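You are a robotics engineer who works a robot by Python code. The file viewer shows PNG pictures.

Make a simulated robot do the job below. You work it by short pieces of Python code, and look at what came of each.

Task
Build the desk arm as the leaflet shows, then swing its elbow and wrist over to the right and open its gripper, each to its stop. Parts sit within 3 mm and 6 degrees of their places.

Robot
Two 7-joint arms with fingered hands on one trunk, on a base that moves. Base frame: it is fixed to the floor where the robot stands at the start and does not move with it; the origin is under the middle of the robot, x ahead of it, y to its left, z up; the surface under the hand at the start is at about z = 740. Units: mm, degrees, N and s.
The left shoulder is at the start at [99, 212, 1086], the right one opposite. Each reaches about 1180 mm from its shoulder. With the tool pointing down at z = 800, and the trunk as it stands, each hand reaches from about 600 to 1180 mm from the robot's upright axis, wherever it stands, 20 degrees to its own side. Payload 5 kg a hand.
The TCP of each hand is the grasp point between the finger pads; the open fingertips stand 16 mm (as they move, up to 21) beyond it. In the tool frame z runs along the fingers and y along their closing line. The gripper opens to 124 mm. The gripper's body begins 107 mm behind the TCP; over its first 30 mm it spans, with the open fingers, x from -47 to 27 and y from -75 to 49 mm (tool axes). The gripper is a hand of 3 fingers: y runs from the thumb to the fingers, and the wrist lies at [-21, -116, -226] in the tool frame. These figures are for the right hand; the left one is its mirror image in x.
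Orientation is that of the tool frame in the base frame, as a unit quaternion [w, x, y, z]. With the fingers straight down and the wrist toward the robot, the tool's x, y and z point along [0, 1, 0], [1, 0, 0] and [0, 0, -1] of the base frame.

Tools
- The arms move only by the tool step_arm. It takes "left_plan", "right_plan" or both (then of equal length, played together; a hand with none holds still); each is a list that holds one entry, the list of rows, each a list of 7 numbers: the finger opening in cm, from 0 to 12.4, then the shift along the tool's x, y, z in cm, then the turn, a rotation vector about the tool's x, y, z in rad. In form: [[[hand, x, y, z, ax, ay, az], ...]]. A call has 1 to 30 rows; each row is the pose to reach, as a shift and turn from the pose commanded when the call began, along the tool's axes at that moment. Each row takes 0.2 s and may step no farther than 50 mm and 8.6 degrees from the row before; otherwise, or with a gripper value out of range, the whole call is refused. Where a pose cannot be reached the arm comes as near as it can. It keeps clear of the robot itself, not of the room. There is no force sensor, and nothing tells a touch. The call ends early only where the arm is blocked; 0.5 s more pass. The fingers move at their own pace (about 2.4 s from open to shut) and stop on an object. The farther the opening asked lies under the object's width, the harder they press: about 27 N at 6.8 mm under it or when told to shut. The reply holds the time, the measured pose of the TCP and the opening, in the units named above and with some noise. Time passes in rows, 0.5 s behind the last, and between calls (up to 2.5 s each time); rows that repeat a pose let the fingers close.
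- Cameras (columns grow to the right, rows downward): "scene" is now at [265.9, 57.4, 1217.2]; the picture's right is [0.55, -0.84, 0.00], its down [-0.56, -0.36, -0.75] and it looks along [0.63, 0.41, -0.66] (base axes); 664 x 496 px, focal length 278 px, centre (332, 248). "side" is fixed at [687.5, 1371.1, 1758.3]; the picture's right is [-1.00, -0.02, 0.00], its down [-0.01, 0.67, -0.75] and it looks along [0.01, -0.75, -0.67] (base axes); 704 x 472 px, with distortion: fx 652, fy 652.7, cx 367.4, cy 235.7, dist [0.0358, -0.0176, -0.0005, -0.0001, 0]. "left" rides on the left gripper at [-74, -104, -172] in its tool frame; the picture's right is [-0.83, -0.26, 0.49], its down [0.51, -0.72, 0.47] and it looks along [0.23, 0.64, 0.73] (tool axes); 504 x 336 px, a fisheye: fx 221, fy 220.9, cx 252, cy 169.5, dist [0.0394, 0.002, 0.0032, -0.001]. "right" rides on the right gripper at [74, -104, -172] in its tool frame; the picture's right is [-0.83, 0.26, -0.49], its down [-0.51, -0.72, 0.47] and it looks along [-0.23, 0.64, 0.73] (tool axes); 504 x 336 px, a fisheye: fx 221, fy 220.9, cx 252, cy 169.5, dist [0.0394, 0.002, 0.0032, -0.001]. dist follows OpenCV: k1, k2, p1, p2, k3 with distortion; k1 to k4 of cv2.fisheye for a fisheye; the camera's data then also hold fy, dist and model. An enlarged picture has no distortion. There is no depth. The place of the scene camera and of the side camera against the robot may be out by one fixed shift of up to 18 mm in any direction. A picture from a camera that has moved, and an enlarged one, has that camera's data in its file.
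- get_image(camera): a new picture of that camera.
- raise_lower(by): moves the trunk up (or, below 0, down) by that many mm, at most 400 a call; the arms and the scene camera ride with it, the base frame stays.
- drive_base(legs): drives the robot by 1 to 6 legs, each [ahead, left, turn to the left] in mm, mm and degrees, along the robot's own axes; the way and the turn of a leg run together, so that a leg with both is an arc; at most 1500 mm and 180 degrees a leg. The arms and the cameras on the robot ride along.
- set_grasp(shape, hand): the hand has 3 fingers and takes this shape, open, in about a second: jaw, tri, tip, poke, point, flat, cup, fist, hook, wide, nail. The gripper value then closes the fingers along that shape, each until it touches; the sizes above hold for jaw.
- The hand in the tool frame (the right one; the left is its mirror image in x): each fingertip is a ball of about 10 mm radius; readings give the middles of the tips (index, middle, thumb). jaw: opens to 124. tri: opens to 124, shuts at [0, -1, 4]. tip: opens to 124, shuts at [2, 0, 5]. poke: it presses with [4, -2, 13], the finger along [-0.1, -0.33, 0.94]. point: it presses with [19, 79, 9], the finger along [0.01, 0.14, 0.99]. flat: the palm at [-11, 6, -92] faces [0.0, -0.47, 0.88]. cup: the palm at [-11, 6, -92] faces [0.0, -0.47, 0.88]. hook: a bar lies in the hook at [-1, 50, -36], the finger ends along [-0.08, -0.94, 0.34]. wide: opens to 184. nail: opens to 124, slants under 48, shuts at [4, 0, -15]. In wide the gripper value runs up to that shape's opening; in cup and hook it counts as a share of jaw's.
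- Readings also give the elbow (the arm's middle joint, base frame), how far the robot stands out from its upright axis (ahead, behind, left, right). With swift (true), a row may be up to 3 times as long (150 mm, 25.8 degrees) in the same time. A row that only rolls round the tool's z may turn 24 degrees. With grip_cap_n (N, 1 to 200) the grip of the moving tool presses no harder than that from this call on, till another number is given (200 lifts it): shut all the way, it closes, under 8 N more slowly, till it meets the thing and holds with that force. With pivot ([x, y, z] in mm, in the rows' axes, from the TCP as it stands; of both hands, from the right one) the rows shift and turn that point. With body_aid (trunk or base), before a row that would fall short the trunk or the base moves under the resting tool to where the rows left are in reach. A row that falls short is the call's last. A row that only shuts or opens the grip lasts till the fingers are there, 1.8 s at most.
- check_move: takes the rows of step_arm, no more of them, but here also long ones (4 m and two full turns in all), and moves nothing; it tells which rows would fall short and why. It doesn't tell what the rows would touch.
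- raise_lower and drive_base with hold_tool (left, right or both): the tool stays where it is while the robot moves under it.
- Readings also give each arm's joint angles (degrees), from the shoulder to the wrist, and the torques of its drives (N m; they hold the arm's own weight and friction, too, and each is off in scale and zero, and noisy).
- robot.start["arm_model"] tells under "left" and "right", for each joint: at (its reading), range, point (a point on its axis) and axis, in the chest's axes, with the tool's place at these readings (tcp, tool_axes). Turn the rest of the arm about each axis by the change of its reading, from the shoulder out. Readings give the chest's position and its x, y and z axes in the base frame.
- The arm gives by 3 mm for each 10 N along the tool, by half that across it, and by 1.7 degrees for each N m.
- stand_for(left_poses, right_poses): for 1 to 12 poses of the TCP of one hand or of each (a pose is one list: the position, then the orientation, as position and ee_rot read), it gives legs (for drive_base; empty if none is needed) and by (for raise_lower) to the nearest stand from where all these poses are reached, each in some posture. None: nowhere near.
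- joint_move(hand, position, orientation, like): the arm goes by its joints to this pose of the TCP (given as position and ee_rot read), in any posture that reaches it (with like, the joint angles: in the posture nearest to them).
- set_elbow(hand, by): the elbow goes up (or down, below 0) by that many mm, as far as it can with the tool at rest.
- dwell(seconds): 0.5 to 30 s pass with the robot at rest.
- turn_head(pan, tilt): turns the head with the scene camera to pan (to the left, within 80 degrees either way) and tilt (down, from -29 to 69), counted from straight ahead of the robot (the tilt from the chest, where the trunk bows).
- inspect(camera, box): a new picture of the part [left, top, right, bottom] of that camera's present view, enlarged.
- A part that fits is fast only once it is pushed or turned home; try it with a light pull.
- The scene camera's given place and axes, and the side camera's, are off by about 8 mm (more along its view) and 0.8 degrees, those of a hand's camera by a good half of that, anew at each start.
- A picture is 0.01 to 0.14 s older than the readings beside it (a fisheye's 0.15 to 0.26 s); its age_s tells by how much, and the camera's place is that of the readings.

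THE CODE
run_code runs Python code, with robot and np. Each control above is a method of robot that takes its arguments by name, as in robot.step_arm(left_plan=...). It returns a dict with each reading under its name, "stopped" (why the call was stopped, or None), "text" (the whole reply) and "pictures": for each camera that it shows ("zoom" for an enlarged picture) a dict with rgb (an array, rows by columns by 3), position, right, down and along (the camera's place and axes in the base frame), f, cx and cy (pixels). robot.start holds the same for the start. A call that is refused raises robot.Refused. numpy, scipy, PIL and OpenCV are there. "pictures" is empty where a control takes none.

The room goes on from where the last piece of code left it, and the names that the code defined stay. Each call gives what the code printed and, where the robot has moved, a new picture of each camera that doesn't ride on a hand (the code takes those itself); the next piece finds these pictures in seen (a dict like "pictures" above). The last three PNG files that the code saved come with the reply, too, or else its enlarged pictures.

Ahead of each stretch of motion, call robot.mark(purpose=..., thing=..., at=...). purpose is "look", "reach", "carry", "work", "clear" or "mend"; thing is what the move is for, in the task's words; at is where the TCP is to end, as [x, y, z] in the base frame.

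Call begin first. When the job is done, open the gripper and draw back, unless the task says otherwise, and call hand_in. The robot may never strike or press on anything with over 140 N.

Request:
begin()

```text
The code runs in /workdir/runs/start0.
clock: 0.0
left_position: [432.6, 484.1, 970.5]
left_ee_rot: [0.0, 0.707, 0.707, 0.0]
left_gripper_width: 123.3
left_shape: jaw
left_fingertips: [[-9.1, 70.2, 4.1], [15.9, 71.5, 4.6], [0.3, -72.1, 1.9]]
left_joint angles: [12.0, 60.4, 63.6, 140.1, 80.5, -100.0, 23.0]
left_joint torques: [2.94, 27.15, 9.01, 0.65, -0.43, 1.27, 0.34]
left_elbow: [28.9, 643.9, 890.8]
right_position: [650.2, 48.3, 1074.5]
right_ee_rot: [0.0, 0.707, 0.707, 0.0]
right_gripper_width: 123.6
right_shape: jaw
right_fingertips: [[9.1, 70.4, 4.1], [-15.9, 72.1, 5.0], [0.3, -72.3, 2.4]]
right_joint angles: [125.2, 22.6, -60.4, 117.4, 62.4, -115.2, 79.2]
right_joint torques: [38.18, -0.26, 18.12, -1.7, -1.4, 0.44, 0.18]
right_elbow: [554.4, -366.5, 1091.6]
trunk travel left (down, up): [-275.0, 288.0]
robot x, y, heading: [0.2, 4.6, 0.1]
stands out: [746.0, 297.0, 729.0, 452.0]
chest position: [83.8, -1.2, 1098.2]
chest axes: [[0.8074, 0.0, -0.59], [0.0, 1.0, 0.0], [0.59, 0.0, 0.8074]]
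head pan, tilt: [33.1, 41.6]
at 0 s; pictures: scene, side
```

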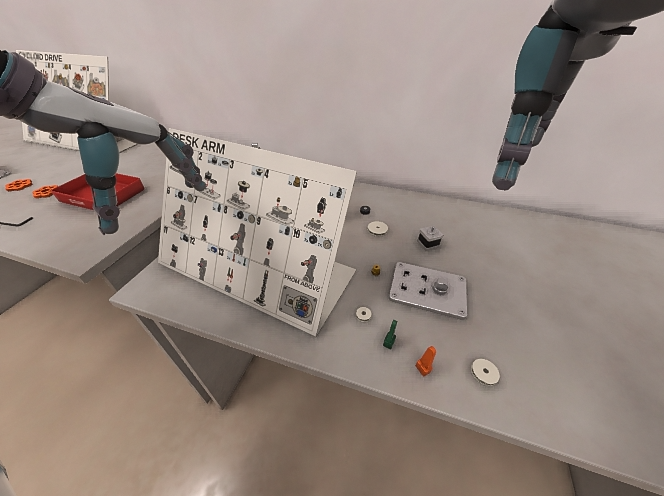

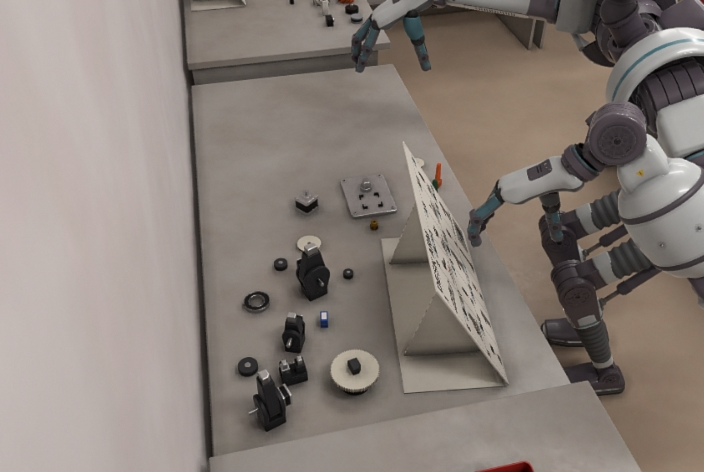

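```python
import numpy as np, cv2, json
from PIL import Image
print(robot.start.keys())
print(robot.start["text"] if "text" in robot.start else "")
print(robot.start["arm_model"])
def save(p,name):
    Image.fromarray(np.asarray(p['rgb']).astype(np.uint8)).save(name)
r=robot.inspect(camera="scene",box=[150,120,370,340])
print(r['text'])
p=r['pictures']['zoom']
print({k:v for k,v in p.items() if k!='rgb'}, p['rgb'].shape)
```

```text
dict_keys(['stopped', 'text', 'clock', 'left_position', 'left_ee_rot', 'left_gripper_width', 'left_shape', 'left_fingertips', 'left_joint angles', 'left_joint torques', 'left_elbow', 'right_position', 'right_ee_rot', 'right_gripper_width', 'right_shape', 'right_fingertips', 'right_joint angles', 'right_joint torques', 'right_elbow', 'trunk travel left (down, up)', 'robot x, y, heading', 'stands out', 'chest position', 'chest axes', 'head pan, tilt', 'pictures', 'arm_model'])
clock: 0.0
left_position: [432.6, 484.1, 970.5]
left_ee_rot: [0.0, 0.707, 0.707, 0.0]
left_gripper_width: 123.3
left_shape: jaw
left_fingertips: [[-9.1, 70.2, 4.1], [15.9, 71.5, 4.6], [0.3, -72.1, 1.9]]
left_joint angles: [12.0, 60.4, 63.6, 140.1, 80.5, -100.0, 23.0]
left_joint torques: [2.94, 27.15, 9.01, 0.65, -0.43, 1.27, 0.34]
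left_elbow: [28.9, 643.9, 890.8]
right_position: [650.2, 48.3, 1074.5]
right_ee_rot: [0.0, 0.707, 0.707, 0.0]
right_gripper_width: 123.6
right_shape: jaw
right_fingertips: [[9.1, 70.4, 4.1], [-15.9, 72.1, 5.0], [0.3, -72.3, 2.4]]
right_joint angles: [125.2, 22.6, -60.4, 117.4, 62.4, -115.2, 79.2]
right_joint torques: [38.18, -0.26, 18.12, -1.7, -1.4, 0.44, 0.18]
right_elbow: [554.4, -366.5, 1091.6]
trunk travel left (down, up): [-275.0, 288.0]
robot x, y, heading: [0.2, 4.6, 0.1]
stands out: [746.0, 297.0, 729.0, 452.0]
chest position: [83.8, -1.2, 1098.2]
chest axes: [[0.8074, 0.0, -0.59], [0.0, 1.0, 0.0], [0.59, 0.0, 0.8074]]
head pan, tilt: [33.1, 41.6]
{'left': {'at': [11.98, 60.39, 63.63, 140.15, 80.51, -100.03, 22.95], 'range': [[-66.0, 170.0], [-23.0, 147.0], [-147.0, 147.0], [2.0, 144.0], [-164.0, 164.0], [-115.0, 115.0], [-172.0, 172.0]], 'point': [[20.0, 127.9, 0.0], [20.0, 211.7, 0.0], [34.7, 336.5, -69.4], [78.9, 643.6, -200.5], [102.3, 621.5, -58.3], [131.2, 506.3, 217.5], [183.8, 506.2, 201.5]], 'axis': [[0.0, -1.0, 0.0], [0.9782, 0.0, 0.2076], [-0.1026, -0.8694, 0.4833], [0.9566, -0.2195, -0.1918], [-0.0961, 0.3839, -0.9184], [-0.1138, -0.9208, -0.373], [-0.957, 0.0008, 0.29]], 'slides': [False, False, False, False, False, False, False], 'tcp': [357.7, 484.7, 103.6], 'tool_axes': [[0.0007, 1.0, -0.0002], [0.8076, -0.0005, 0.5898], [0.5898, -0.0006, -0.8076]]}, 'right': {'at': [125.2, 22.56, -60.36, 117.35, 62.39, -115.16, 79.25], 'range': [[-66.0, 170.0], [-23.0, 147.0], [-147.0, 147.0], [2.0, 144.0], [-164.0, 164.0], [-115.0, 115.0], [-172.0, 172.0]], 'point': [[20.0, -128.0, 0.0], [20.0, -211.7, 0.0], [128.3, -266.8, 76.4], [380.5, -366.5, 276.1], [353.8, -239.8, 343.2], [246.4, 27.2, 428.8], [299.0, 27.2, 412.8]], 'axis': [[0.0, -1.0, 0.0], [0.5764, 0.0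, -0.8171], [0.7546, -0.3837, 0.5323], [-0.6561, -0.4567, 0.6009], [-0.3579, 0.8892, 0.2851], [0.2848, -0.1868, 0.9402], [0.9571, -0.0001, -0.2899]], 'slides': [False, False, False, False, False, False, False], 'tcp': [472.9, 48.6, 315.0], 'tool_axes': [[0.0001, 1.0, 0.0002], [0.8075, -0.0002, 0.5899], [0.5899, 0.0, -0.8075]]}}
2.25 times; it has an f, cx and cy of its own
{'position': array([ 265.9,   57.4, 1217.2]), 'right': array([ 0.5465, -0.8375,  0.    ]), 'down': array([-0.5562, -0.363 , -0.7476]), 'along': array([ 0.6261,  0.4085, -0.6642]), 'f': 627.5, 'cx': 494.3, 'cy': 288.6, 'age_s': 0.045} (496, 664, 3)
at 0 s; pictures: 002_zoom.png
```

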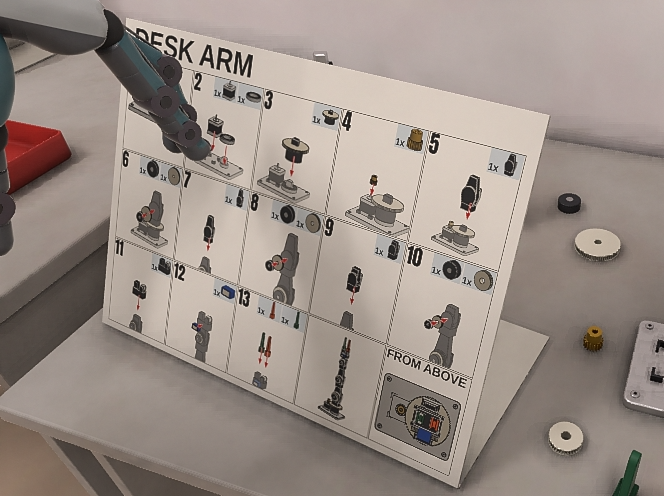

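```python
def Z(cam,box,name=None):
    r=robot.inspect(camera=cam,box=[int(b) for b in box])
    p=r['pictures']['zoom']
    if name: save(p,name)
    return p
def G(cam,name=None):
    r=robot.get_image(camera=cam)
    p=r['pictures'][cam]
    if name: save(p,name)
    return p
a=Z("scene",[165,140,275,222],'a.png')
b=Z("scene",[245,160,355,242],'b.png')
c=G("left",'c.png')
```

```text
at 0 s; pictures: a.png, b.png, c.png
```

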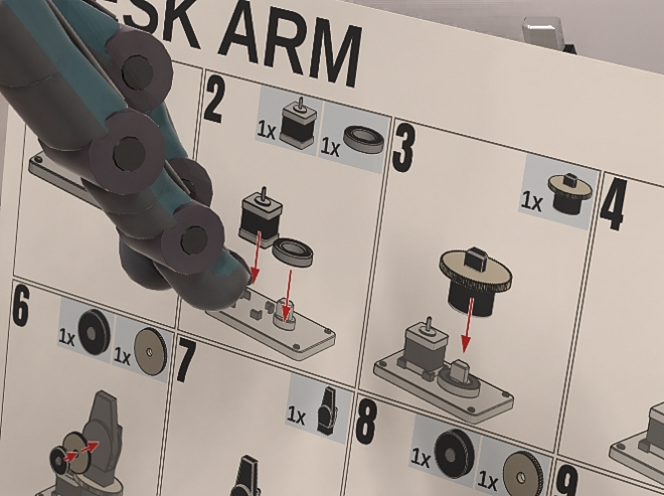

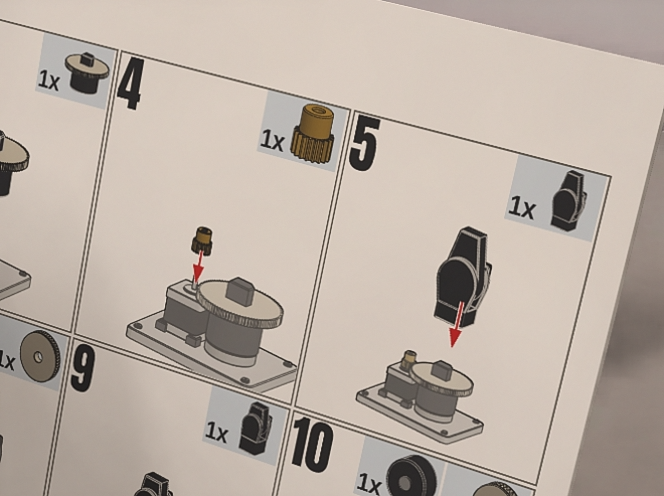

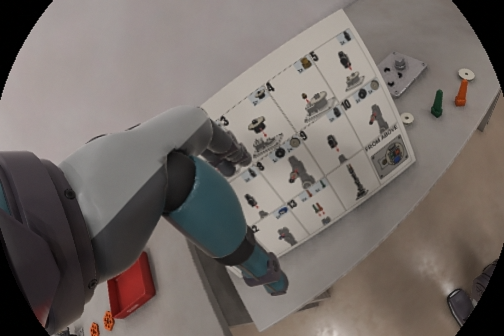

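```python
a=Z("scene",[155,185,265,267],'a.png')
b=Z("scene",[235,205,345,287],'b.png')
c=Z("scene",[230,255,340,337],'c.png')
```

```text
at 0 s; pictures: a.png, b.png, c.png
```

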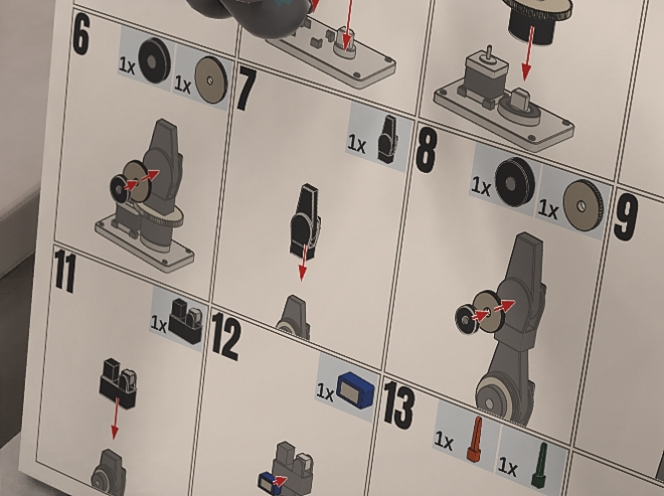

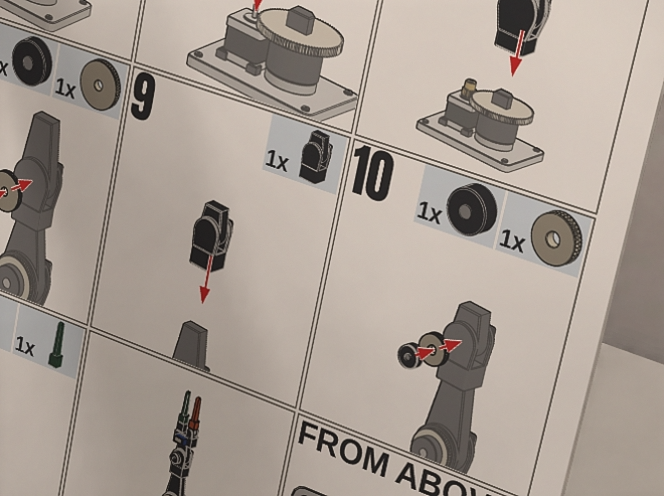

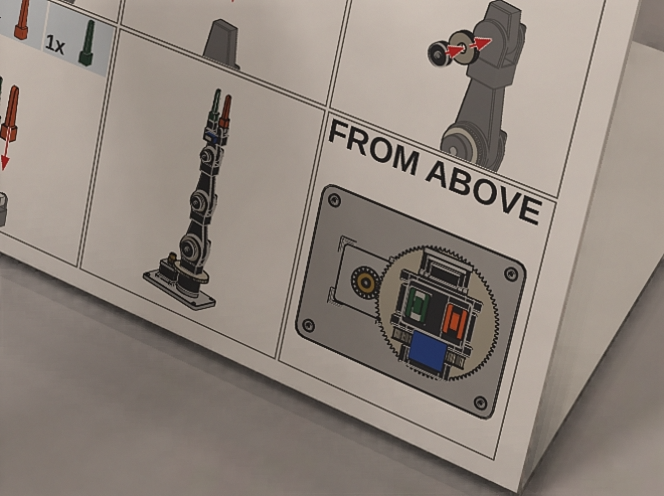

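```python
a=Z("scene",[155,225,265,307],'a.png')
b=Z("side",[225,225,405,440],'b.png')
c=G("right",'c.png')
```

```text
at 0 s; pictures: a.png, b.png, c.png
```

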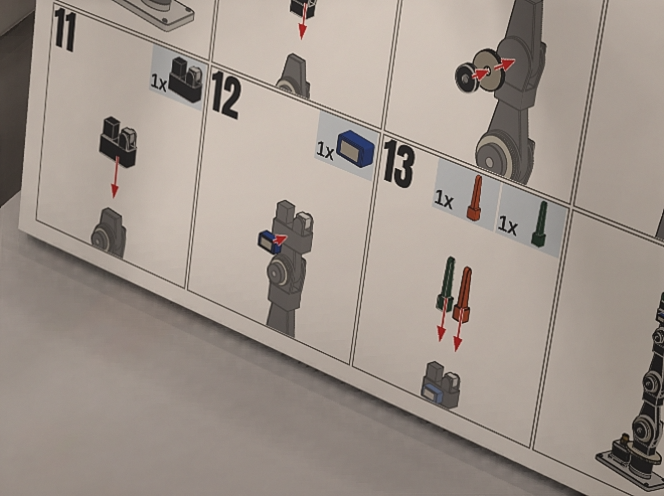

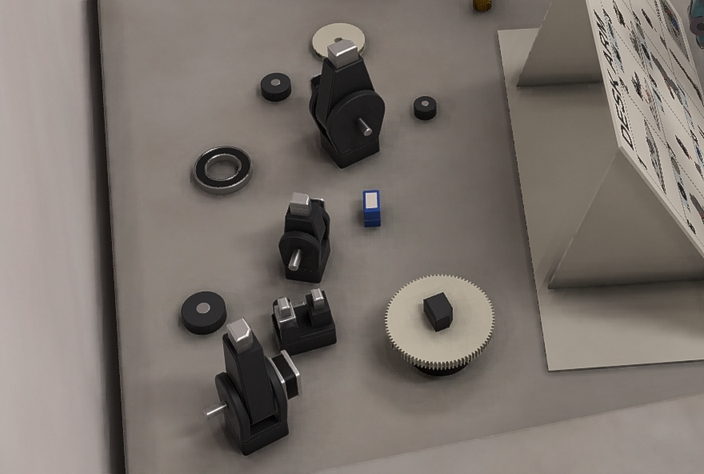

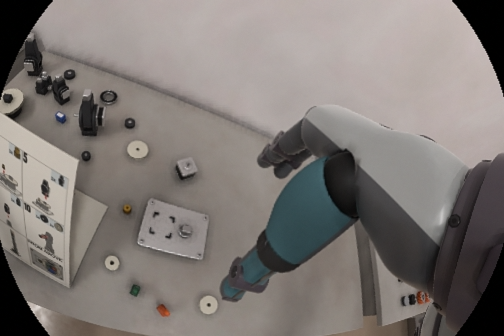

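```python
a=Z("right",[0,25,150,175],'a.png')
b=Z("right",[100,180,230,320],'b.png')
c=Z("scene",[345,195,515,395],'c.png')
```

```text
at 0 s; pictures: a.png, b.png, c.png
```

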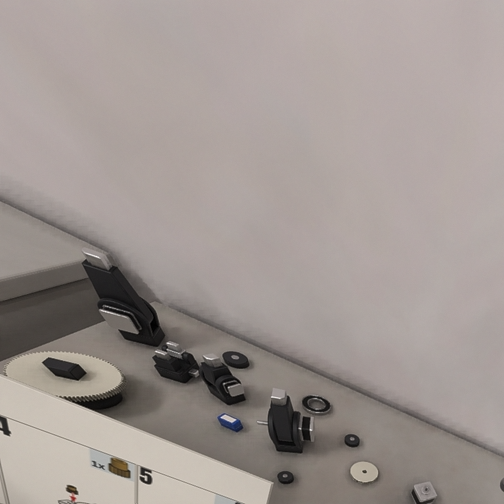

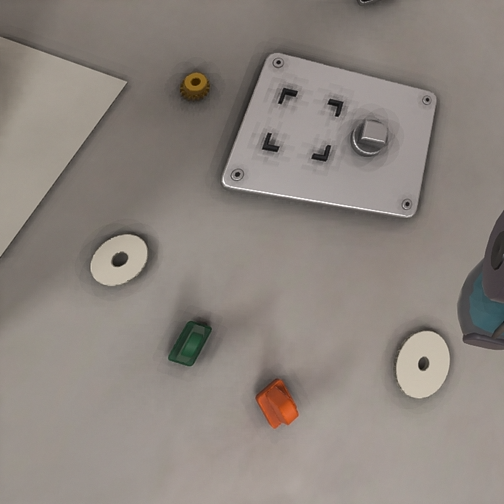

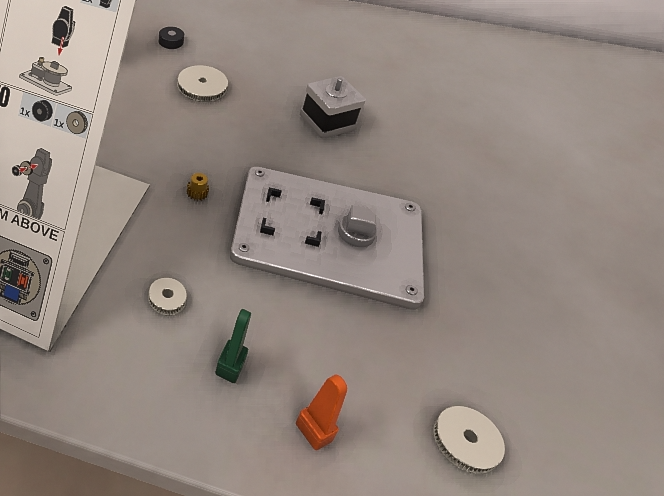

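```python
from scipy.spatial.transform import Rotation as Rot
def ray(p,u,v):
    x=(u-p['cx'])/p['f']; y=(v-p['cy'])/p.get('fy',p['f'])
    if 'dist' in p and p['dist'] is not None:
        K=np.array([[p['f'],0,p['cx']],[0,p.get('fy',p['f']),p['cy']],[0,0,1.]])
        pt=np.array([[[u,v]]],float)
        if 'fish' in str(p.get('model','')):
            x,y=cv2.fisheye.undistortPoints(pt,K,np.array(p['dist'],float))[0,0]
        else:
            x,y=cv2.undistortPoints(pt,K,np.array(p['dist'],float))[0,0]
    d=np.array(p['along'])+x*np.array(p['right'])+y*np.array(p['down'])
    return np.array(p['position'],float),d/np.linalg.norm(d)
def proj(p,X):
    X=np.atleast_2d(np.array(X,float))-np.array(p['position'])
    c=np.stack([X@p['right'],X@p['down'],X@p['along']],1)
    fy=p.get('fy',p['f'])
    if 'dist' in p and p['dist'] is not None:
        K=np.array([[p['f'],0,p['cx']],[0,fy,p['cy']],[0,0,1.]])
        if 'fish' in str(p.get('model','')):
            r=np.hypot(c[:,0],c[:,1]); th=np.arctan2(r,c[:,2]); k=p['dist']
            td=th*(1+k[0]*th**2+k[1]*th**4+k[2]*th**6+k[3]*th**8)
            o=np.stack([p['cx']+p['f']*td*c[:,0]/r,p['cy']+fy*td*c[:,1]/r],1)
        else:
            o=cv2.projectPoints(c.reshape(-1,1,3),np.zeros(3),np.zeros(3),K,np.array(p['dist'],float))[0].reshape(-1,2)
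    else:
        o=np.stack([p['cx']+p['f']*c[:,0]/c[:,2],p['cy']+fy*c[:,1]/c[:,2]],1)
    return o if len(o)>1 else o[0]
def onz(p,u,v,z):
    o,d=ray(p,u,v); return o+d*(z-o[2])/d[2]
def tri(*obs):
    A=np.zeros((3,3));B=np.zeros(3);rs=[]
    for p,u,v in obs:
        o,d=ray(p,u,v);M=np.eye(3)-np.outer(d,d);A+=M;B+=M@o;rs.append((o,M))
    X=np.linalg.solve(A,B)
    return X,[round(float(np.linalg.norm(M@(X-o))),1) for o,M in rs]
np.set_printoptions(precision=2,suppress=True)
S0={c:G(c) for c in ['scene','side','left','right']}
for c in S0: print(c,{k:v for k,v in S0[c].items() if k!='rgb'})
s1=Z("scene",[375,245,485,327],'a.png')
r1=Z("right",[135,185,215,265],'b.png')
d1=Z("side",[290,150,407,228],'c.png')
for p in (s1,r1,d1): print({k:v for k,v in p.items() if k!='rgb'},p['rgb'].shape)
```

```text
scene {'position': array([ 265.9,   57.4, 1217.2]), 'right': array([ 0.55, -0.84,  0.  ]), 'down': array([-0.56, -0.36, -0.75]), 'along': array([ 0.63,  0.41, -0.66]), 'f': 278.3, 'cx': 332.0, 'cy': 248.0, 'age_s': 0.045}
side {'position': array([ 687.5, 1371.1, 1758.3]), 'right': array([-1.  , -0.02,  0.  ]), 'down': array([-0.01,  0.67, -0.75]), 'along': array([ 0.01, -0.75, -0.67]), 'f': 652.0, 'cx': 367.4, 'cy': 235.7, 'fy': 652.7, 'dist': array([ 0.04, -0.02, -0.  , -0.  ,  0.  ]), 'model': 'radial', 'age_s': 0.067}
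left {'position': array([ 328. ,  411.2, 1142.3]), 'right': array([-0.26, -0.83, -0.49]), 'down': array([-0.72,  0.51, -0.47]), 'along': array([ 0.64,  0.23, -0.73]), 'f': 221.0, 'cx': 252.0, 'cy': 169.5, 'fy': 220.9, 'dist': array([ 0.04,  0.  ,  0.  , -0.  ]), 'model': 'fisheye', 'age_s': 0.229}
right {'position': array([ 545.8,  120.8, 1246.6]), 'right': array([ 0.26, -0.83,  0.49]), 'down': array([-0.72, -0.51, -0.47]), 'along': array([ 0.64, -0.23, -0.73]), 'f': 221.0, 'cx': 252.0, 'cy': 169.5, 'fy': 220.9, 'dist': array([ 0.04,  0.  ,  0.  , -0.  ]), 'model': 'fisheye', 'age_s': 0.252}
{'position': array([ 265.9,   57.4, 1217.2]), 'right': array([ 0.55, -0.84,  0.  ]), 'down': array([-0.56, -0.36, -0.75]), 'along': array([ 0.63,  0.41, -0.66]), 'f': 1680.1, 'cx': -259.6, 'cy': 18.6, 'age_s': 0.045} (496, 664, 3)
{'position': array([ 545.8,  120.8, 1246.6]), 'right': array([ 0.26, -0.83,  0.49]), 'down': array([-0.72, -0.51, -0.47]), 'along': array([ 0.64, -0.23, -0.73]), 'f': 1129.5, 'cx': 694.9, 'cy': -72.1, 'age_s': 0.252} (504, 504, 3)
{'position': array([ 687.5, 1371.1, 1758.3]), 'right': array([-1.  , -0.02,  0.  ]), 'down': array([-0.01,  0.67, -0.75]), 'along': array([ 0.01, -0.75, -0.67]), 'f': 3923.8, 'cx': 465.6, 'cy': 517.2, 'age_s': 0.067} (474, 704, 3)
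at 0 s; pictures: a.png, b.png, c.png
```

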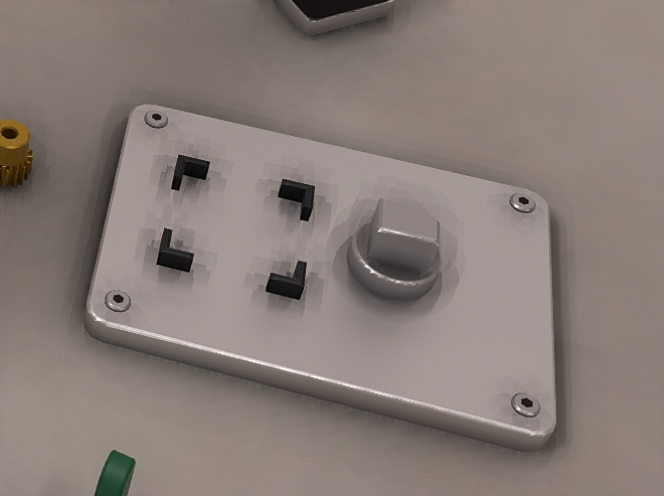

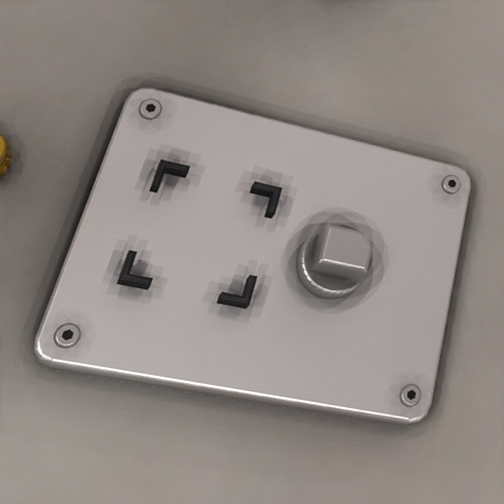

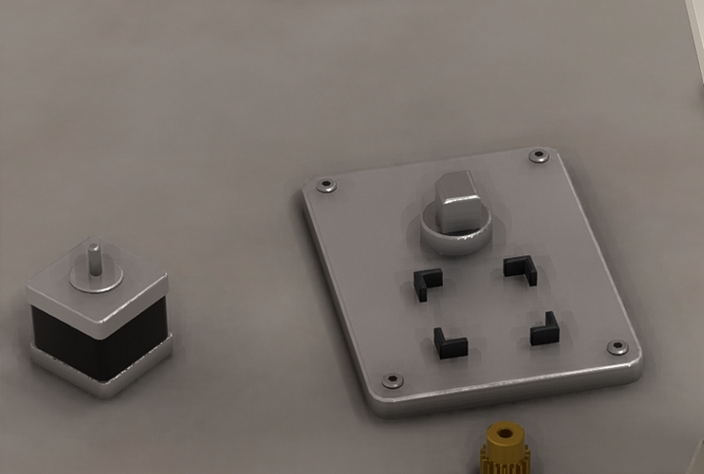

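```python
scr={'TL':[(156,118),(150,108),(393,380)],'TR':[(522,201),(452,184),(326,184)],'BL':[(118,299),(67,335),(617,346)],'BR':[(526,403),(411,395),(539,155)]}
for k,(a,b,c) in scr.items():
    print(k,tri((s1,*a),(r1,*b)),tri((s1,*a),(d1,*c)),tri((r1,*b),(d1,*c)))
    print('   ',onz(s1,*a,752),onz(r1,*b,752),onz(d1,*c,752))
d2=Z("side",[230,340,347,440],'a.png')
d3=Z("side",[235,230,352,335],'b.png')
d4=Z("side",[275,305,392,400],'c.png')
```

```text
TL (array([727.44, 165.73, 769.77]), [5.5, 5.5]) (array([735.64, 172.83, 761.44]), [0.9, 0.9]) (array([736.1 , 161.72, 752.73]), [0.7, 0.7])
    [744.2 175.5 752. ] [735.7  161.92 752.  ] [736.74 160.42 752.  ]
TR (array([755.45,  40.78, 774.36]), [4.7, 4.7]) (array([767.95,  44.48, 761.78]), [0.8, 0.8]) (array([768.16,  31.78, 752.29]), [1.2, 1.2])
    [777.65  44.59 752.  ] [767.03  32.15 752.  ] [769.25  30.38 752.  ]
BL (array([641.16, 143.96, 767.4 ]), [4.6, 4.6]) (array([646.35, 149.42, 761.01]), [0.9, 0.9]) (array([645.92, 139.85, 753.74]), [0.8, 0.8])
    [652.75 151.56 752.  ] [645.44 140.06 752.  ] [646.64 137.37 752.  ]
BR (array([670.74,  18.5 , 770.8 ]), [3.7, 3.7]) (array([678.39,  21.04, 761.09]), [0.4, 0.4]) (array([677.56,  10.58, 753.27]), [1.1, 1.1])
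    [686.06  20.55 752.  ] [676.76  10.63 752.  ] [678.59   8.15 752.  ]
at 0 s; pictures: a.png, b.png, c.png
```

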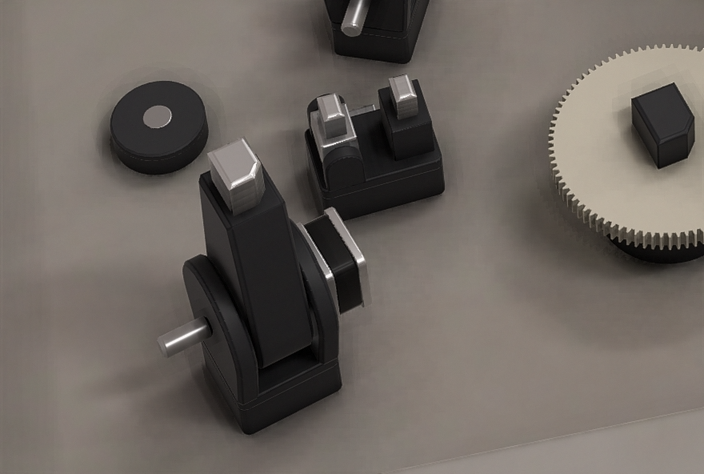

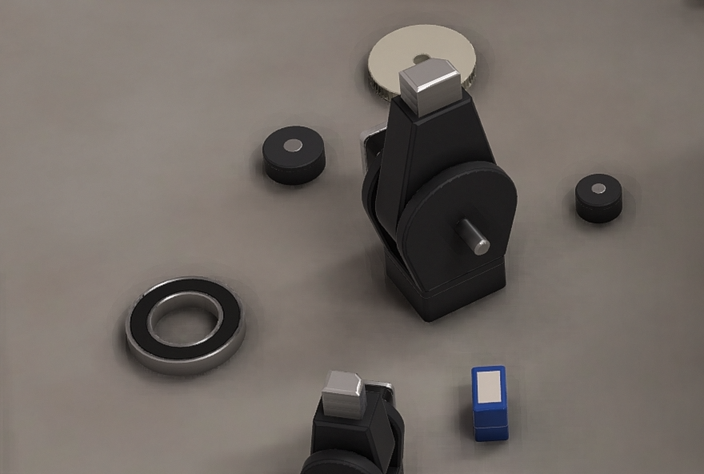

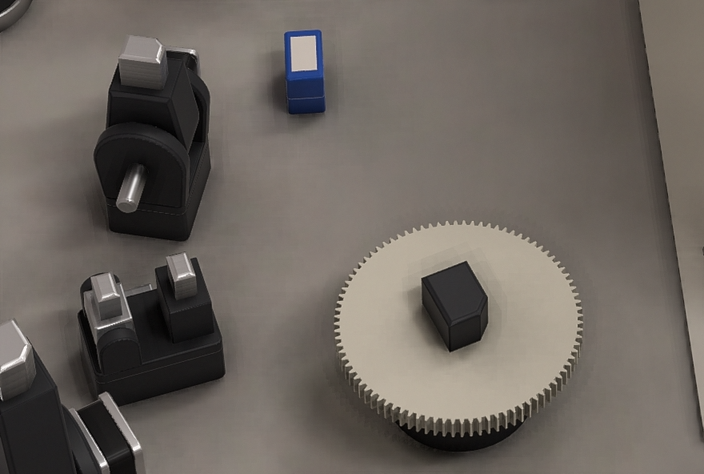

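```python
import time
def crop(p,box,k,name):
    im=Image.fromarray(p['rgb'].astype(np.uint8)).crop(box)
    im=im.resize((im.width*k,im.height*k),Image.BICUBIC); im.save(name)
a=Z("scene",[272,280,326,326],'a.png')
b=Z("left",[362,128,418,184],'b.png')
c=Z("scene",[245,260,285,312],'c.png')
for p in (a,b,c): print(p['f'],p['rgb'].shape)
```

```text
3001.2 (496, 664, 3)
1335.0 (504, 504, 3)
2654.9 (496, 664, 3)
at 0 s; pictures: a.png, b.png, c.png
```

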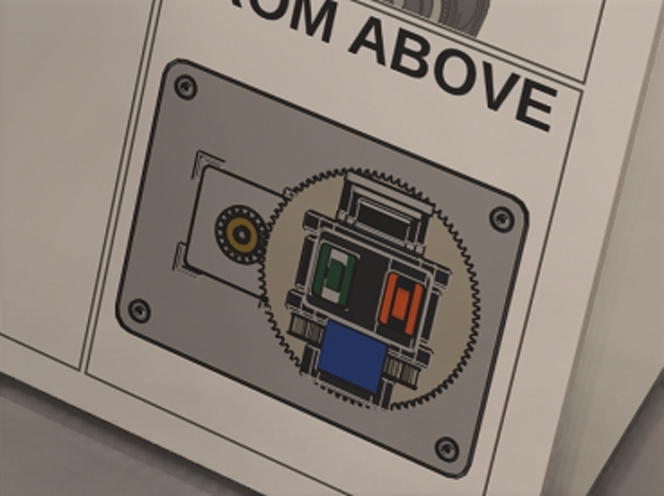

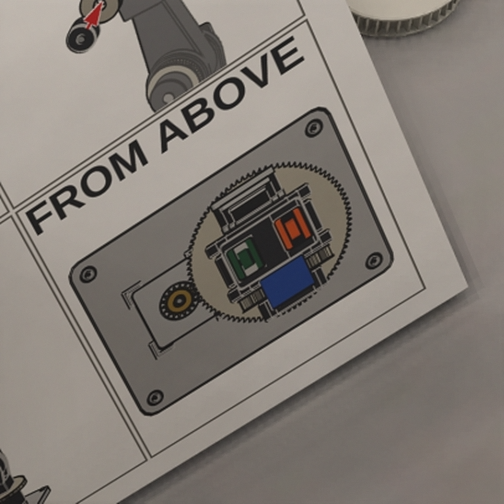

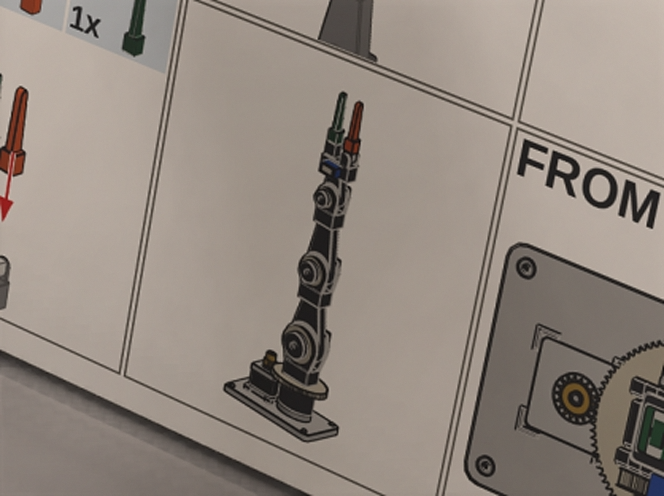

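```python
r2=Z("right",[20,28,75,110],'a.png')
r3=Z("right",[50,80,125,140],'b.png')
r4=Z("right",[0,85,40,125],'c.png')
for p in (r2,r3,r4): print(p['f'],p['cx'],p['cy'],p['rgb'].shape)
```

```text
279.8 599.8 599.8 (504, 504, 3)
753.3 986.8 526.7 (504, 504, 3)
270.8 580.7 580.7 (504, 504, 3)
at 0 s; pictures: a.png, b.png, c.png
```

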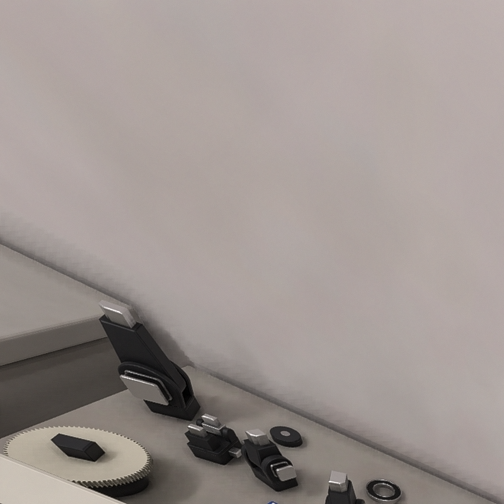

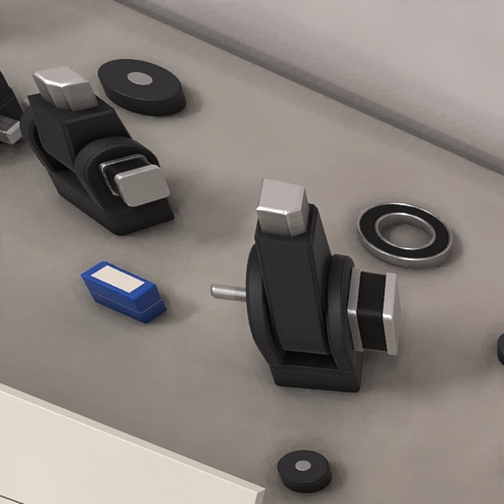

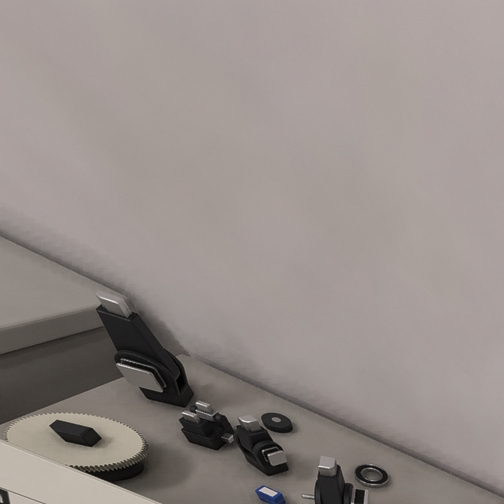

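```python
s2=Z("scene",[345,300,455,382],'a.png')
r5=Z("right",[95,245,180,325],'b.png')
s3=Z("scene",[345,198,455,280],'c.png')
```

```text
at 0 s; pictures: a.png, b.png, c.png
```

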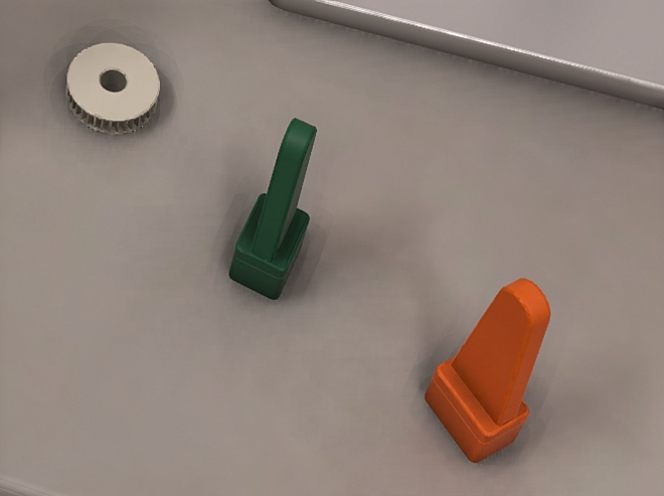

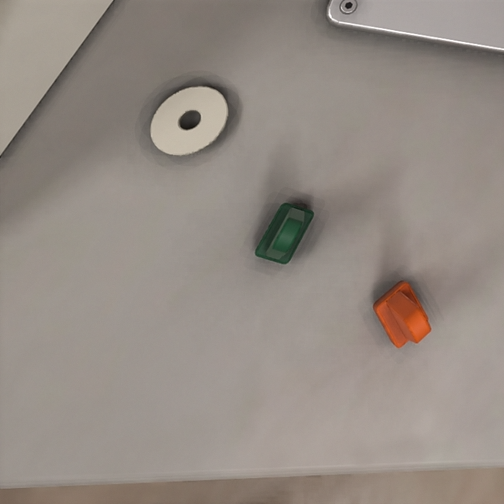

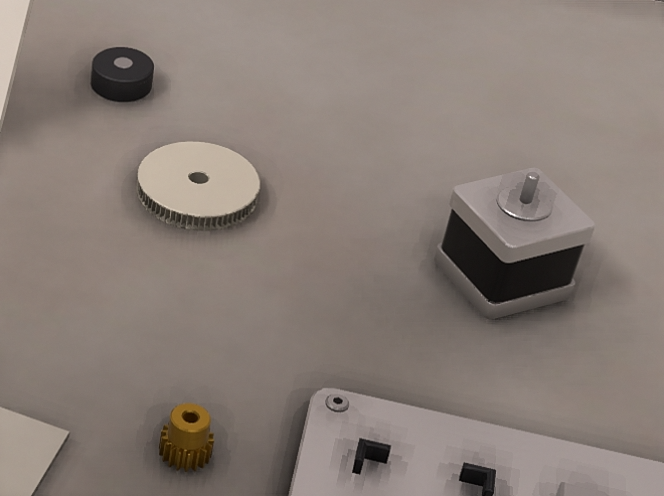

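```python
r6=Z("right",[115,112,205,220],'a.png')
d5=Z("side",[360,140,477,240],'b.png')
s4=Z("scene",[405,325,515,407],'c.png')
```

```text
at 0 s; pictures: a.png, b.png, c.png
```

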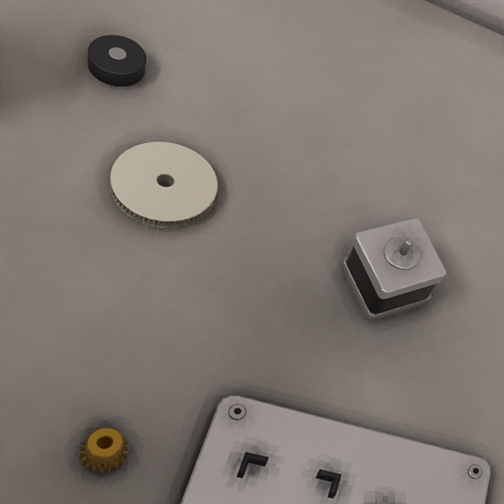

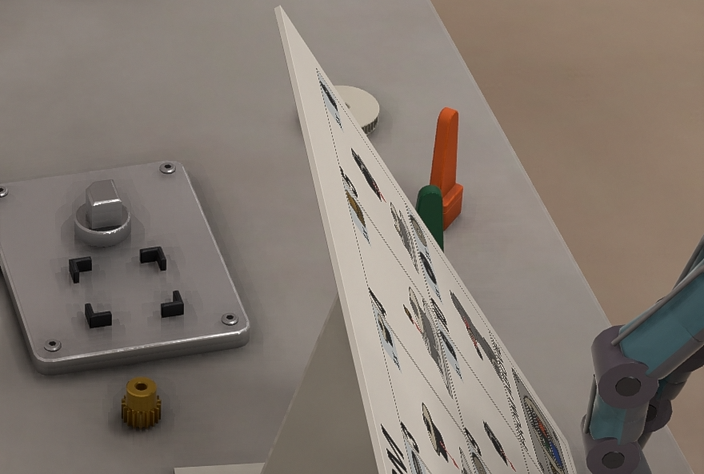

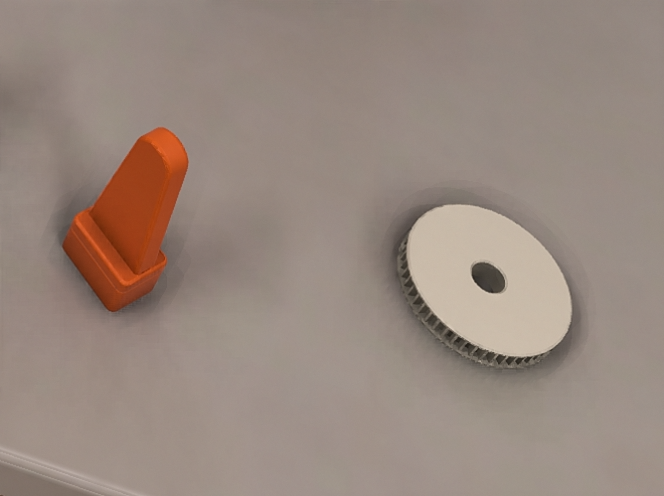

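```python
from scipy.optimize import least_squares
OBS=[]  # (cam, pic, name, u, v, sigma_px)
def ob(cam,p,sig=1.5,**kw):
    for k,(u,v) in kw.items(): OBS.append((cam,{a:b for a,b in p.items() if a!='rgb'},k,u,v,sig))
for k,(a,b,c) in scr.items():
    ob('scene',s1,**{k:a}); ob('right',r1,**{k:b}); ob('side',d1,**{k:c})
ob('scene',s3,cap2=(122.5,62.5),discA=(198,177),pin=(191,416),mot=(533,175),lfbase=(69,432))
ob('right',r6,cap2=(117,53),discA=(165,180),pin=(104.5,442),mot=(406,243))
ob('side',d3,cap2=(293,145),cap3=(598.5,188),brg=(185,318))
ob('side',d1,pin=(505,432),mot=(94,246))
ob('side',d2,cap1=(157,117))
ob('right',r3,cap3=(303,465.5),cap1=(139,78),brg=(406,229))
ob('scene',s2,disc3=(113,80)); ob('right',r5,disc3=(189.5,119.5))
ob('scene',s4,discB=(489,277))
r7=Z("right",[180,275,240,335],'a.png')
l1=Z("left",[375,45,485,135],'b.png')
r8=Z("right",[55,135,125,235],'c.png')
```

```text
at 0 s; pictures: a.png, b.png, c.png
```

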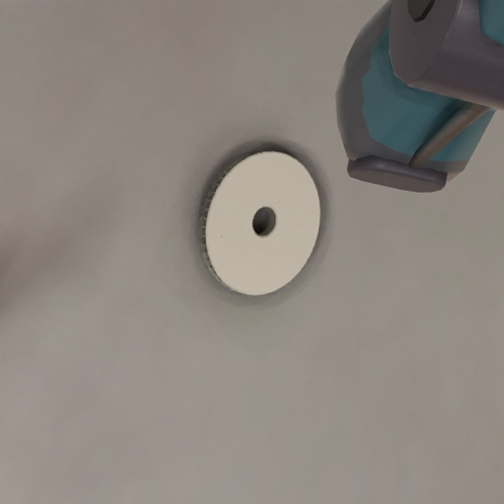

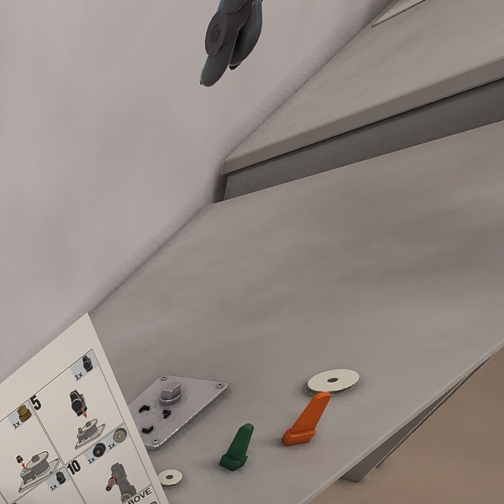

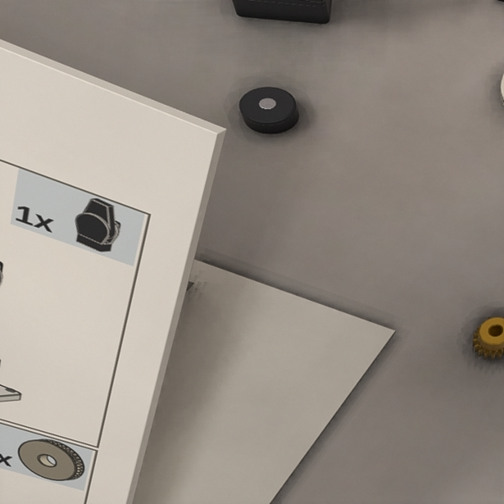

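```python
s5=Z("scene",[272,280,326,326]); l2=Z("left",[362,128,418,184])
ob('scene',s5,sig=2.5,fa1=(185,86),fa2=(502,218),fa3=(139,310),fa4=(447,449))
ob('left',l2,fa1=(88,274),fa2=(314,128),fa3=(155,397),fa4=(374,261))
ob('right',r7,discB=(264,221)); ob('left',l1,discB=(333,380),disc3=(170.5,477),BR=(221,384.5),TR=(166,378))
ob('right',r8,lfbase=(395,330),cap3=(267,103.5),lftr=(217,133))
ob('left',l1,lftr=(86,315)); ob('side',d5,lftr=(282,7))
s6=Z("scene",[245,160,365,250]); 
CAL={c:np.zeros(6) for c in ['scene','side','left','right']}
def cor(p,cam,c=None):
    c=CAL[cam] if c is None else c
    R=np.stack([p['right'],p['down'],p['along']],1)
    u_,_,vt=np.linalg.svd(R);R=u_@vt
    R2=R@Rot.from_rotvec(np.radians(c[3:])).as_matrix()
    q=dict(p); q['position']=np.array(p['position'])+R@c[:3]; q['right'],q['down'],q['along']=R2.T
    return q
def BA(extra=None,verbose=True):
    from collections import Counter
    cnt=Counter(o[2] for o in OBS); names=[n for n in cnt if cnt[n]>1]
    use=[o for o in OBS if o[2] in names]
    cams=list(CAL)
    X0=[tri(*[(cor(o[1],o[0]),o[3],o[4]) for o in use if o[2]==n])[0] for n in names]
    x0=np.concatenate([np.concatenate([CAL[c] for c in cams]),np.ravel(X0)])
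    sg={'scene':[10]*3+[.6]*3,'side':[10]*3+[.6]*3,'left':[2.7]*3+[.3]*3,'right':[2.7]*3+[.3]*3}
    nc=6*len(cams)
    def f(x):
        C={c:x[6*i:6*i+6] for i,c in enumerate(cams)};P={n:x[nc+3*i:nc+3*i+3] for i,n in enumerate(names)}
        r=[];cache={}
        for cam,p,n,u,v,s in use:
            if id(p) not in cache: cache[id(p)]=cor(p,cam,C[cam])
            r+=list((proj(cache[id(p)],P[n])-[u,v])/s)
        for c in cams: r+=list(C[c]/sg[c])
        if extra: r+=list(extra(P))
        return np.array(r)
    s=least_squares(f,x0,loss='soft_l1',f_scale=2)
    for i,c in enumerate(cams): CAL[c]=s.x[6*i:6*i+6]
    P={n:s.x[nc+3*i:nc+3*i+3] for i,n in enumerate(names)}
    if verbose:
        cov=np.sqrt(np.diag(np.linalg.inv(s.jac.T@s.jac)))
        for i,c in enumerate(cams): print(c,CAL[c],cov[6*i:6*i+6])
        for i,n in enumerate(names): print(n,P[n],cov[nc+3*i:nc+3*i+3])
        res=s.fun[:2*len(use)].reshape(-1,2)
        print('rms',np.sqrt((res**2).mean()),[(o[0],o[2],r.round(1)) for o,r in zip(use,res) if np.abs(r).max()>2])
    return P
def ex(P):
    z=[P[k][2] for k in ('TL','TR','BL','BR')]
    return [(a-np.mean(z))/0.2 for a in z]
P=BA(ex)
```

```text
scene [ 3.39  8.88  5.74 -0.23  0.77  0.44] [3.7  3.5  3.26 0.26 0.31 0.23]
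side [-3.64  7.79  7.59  0.14  0.06  0.31] [5.84 6.02 9.29 0.21 0.23 0.23]
left [-2.49  0.07 -4.17 -0.07 -0.21 -0.02] [2.39 2.36 2.8  0.25 0.24 0.21]
right [ 0.04  0.51  2.82  0.1   0.05 -0.13] [2.4  2.2  2.64 0.21 0.25 0.21]
TL [738.67 160.8  747.06] [3.59 3.12 4.6 ]
TR [770.41  30.85 747.08] [3.87 3.72 4.61]
BL [648.34 138.62 747.06] [3.14 3.09 4.6 ]
BR [679.88   8.75 747.05] [3.38 3.74 4.62]
cap2 [899.02 335.74 749.58] [4.43 3.2  4.6 ]
discA [842.12 268.04 744.44] [4.77 3.26 5.31]
pin [693.48 202.35 755.32] [3.32 2.97 4.47]
mot [857.34 132.36 791.6 ] [4.17 3.33 4.33]
lfbase [677.62 244.17 737.31] [3.44 2.97 4.93]
cap3 [748.71 363.6  748.94] [3.6  3.08 4.52]
brg [936.96 447.14 746.15] [4.71 3.53 4.76]
cap1 [929.74 613.88 749.48] [4.78 4.08 4.97]
disc3 [574.7  172.3  743.82] [2.91 2.93 4.7 ]
discB [582.77 -53.63 742.89] [3.04 4.06 4.71]
fa1 [508.65 309.24 799.45] [2.8  2.45 4.48]
fa2 [515.2  246.26 798.79] [2.74 2.57 4.32]
fa3 [486.9  307.08 761.35] [2.78 2.49 4.82]
fa4 [493.38 244.18 760.41] [2.74 2.61 4.64]
lftr [ 633.11  240.57 1002.68] [2.7  2.44 3.02]
rms 0.3468134722752793 []
at 0 s; pictures: 040_zoom.png, 041_zoom.png, 042_zoom.png
```

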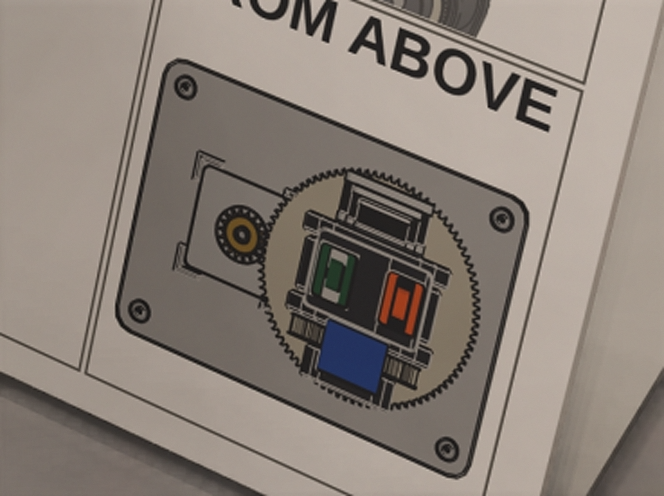

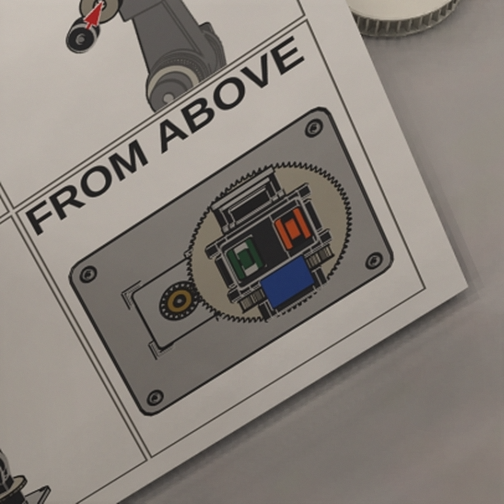

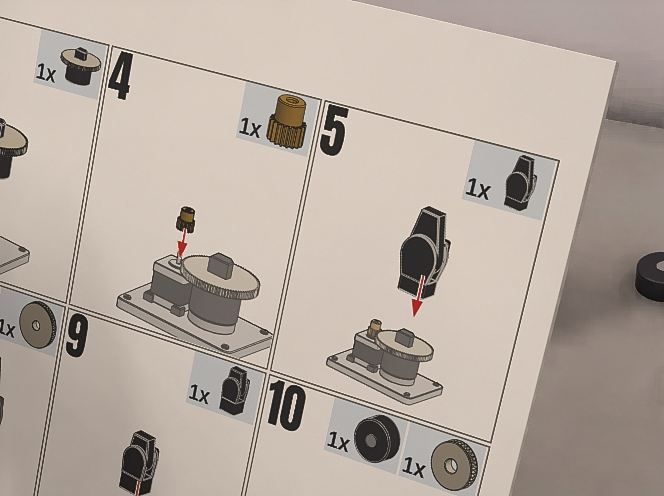

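```python
ob('scene',s6,lftr=(613,62))
P=BA(ex,False)
def sub(p,box,k,gamma=1.0):
    # enlarged crop that is itself a camera picture (pinhole pictures only)
    l,t,r,b=box
    im=p['rgb'][t:b,l:r].astype(np.uint8)
    im=cv2.resize(im,None,fx=k,fy=k,interpolation=cv2.INTER_CUBIC)
    if gamma!=1: im=(255*(im/255.)**gamma).astype(np.uint8)
    q=dict(p); q['rgb']=im; q['f']=p['f']*k; q['cx']=(p['cx']-l)*k; q['cy']=(p['cy']-t)*k
    if 'fy' in p: q['fy']=p['fy']*k
    return q
def show(p,name,cam=None,lines=(),pts=(),gamma=1.0):
    im=p['rgb'].astype(np.uint8).copy()
    if gamma!=1: im=(255*(im/255.)**gamma).astype(np.uint8)
    q=cor(p,cam) if cam else p
    for i,L in enumerate(lines):
        uv=np.atleast_2d(proj(q,L))
        cv2.polylines(im,[np.round((uv-0.5)*16).astype(np.int32)],False,[(255,0,0),(0,255,0),(0,200,255),(255,255,0),(255,0,255)][i%5],1,cv2.LINE_AA,4)
    for X in pts:
        uv=proj(q,X); cv2.drawMarker(im,tuple(int(round(a-0.5)) for a in uv),(255,0,0),cv2.MARKER_CROSS,9,1)
    Image.fromarray(im).save(name)
mA=sub(d2,(140,120,390,450),3,.6); show(mA,'a.png')
mB=sub(d3,(340,40,540,335),3,.6); show(mB,'b.png')
mBr=sub(r3,(195,165,420,405),3,.6); show(mBr,'c.png')
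```

```text
at 0 s; pictures: a.png, b.png, c.png
```

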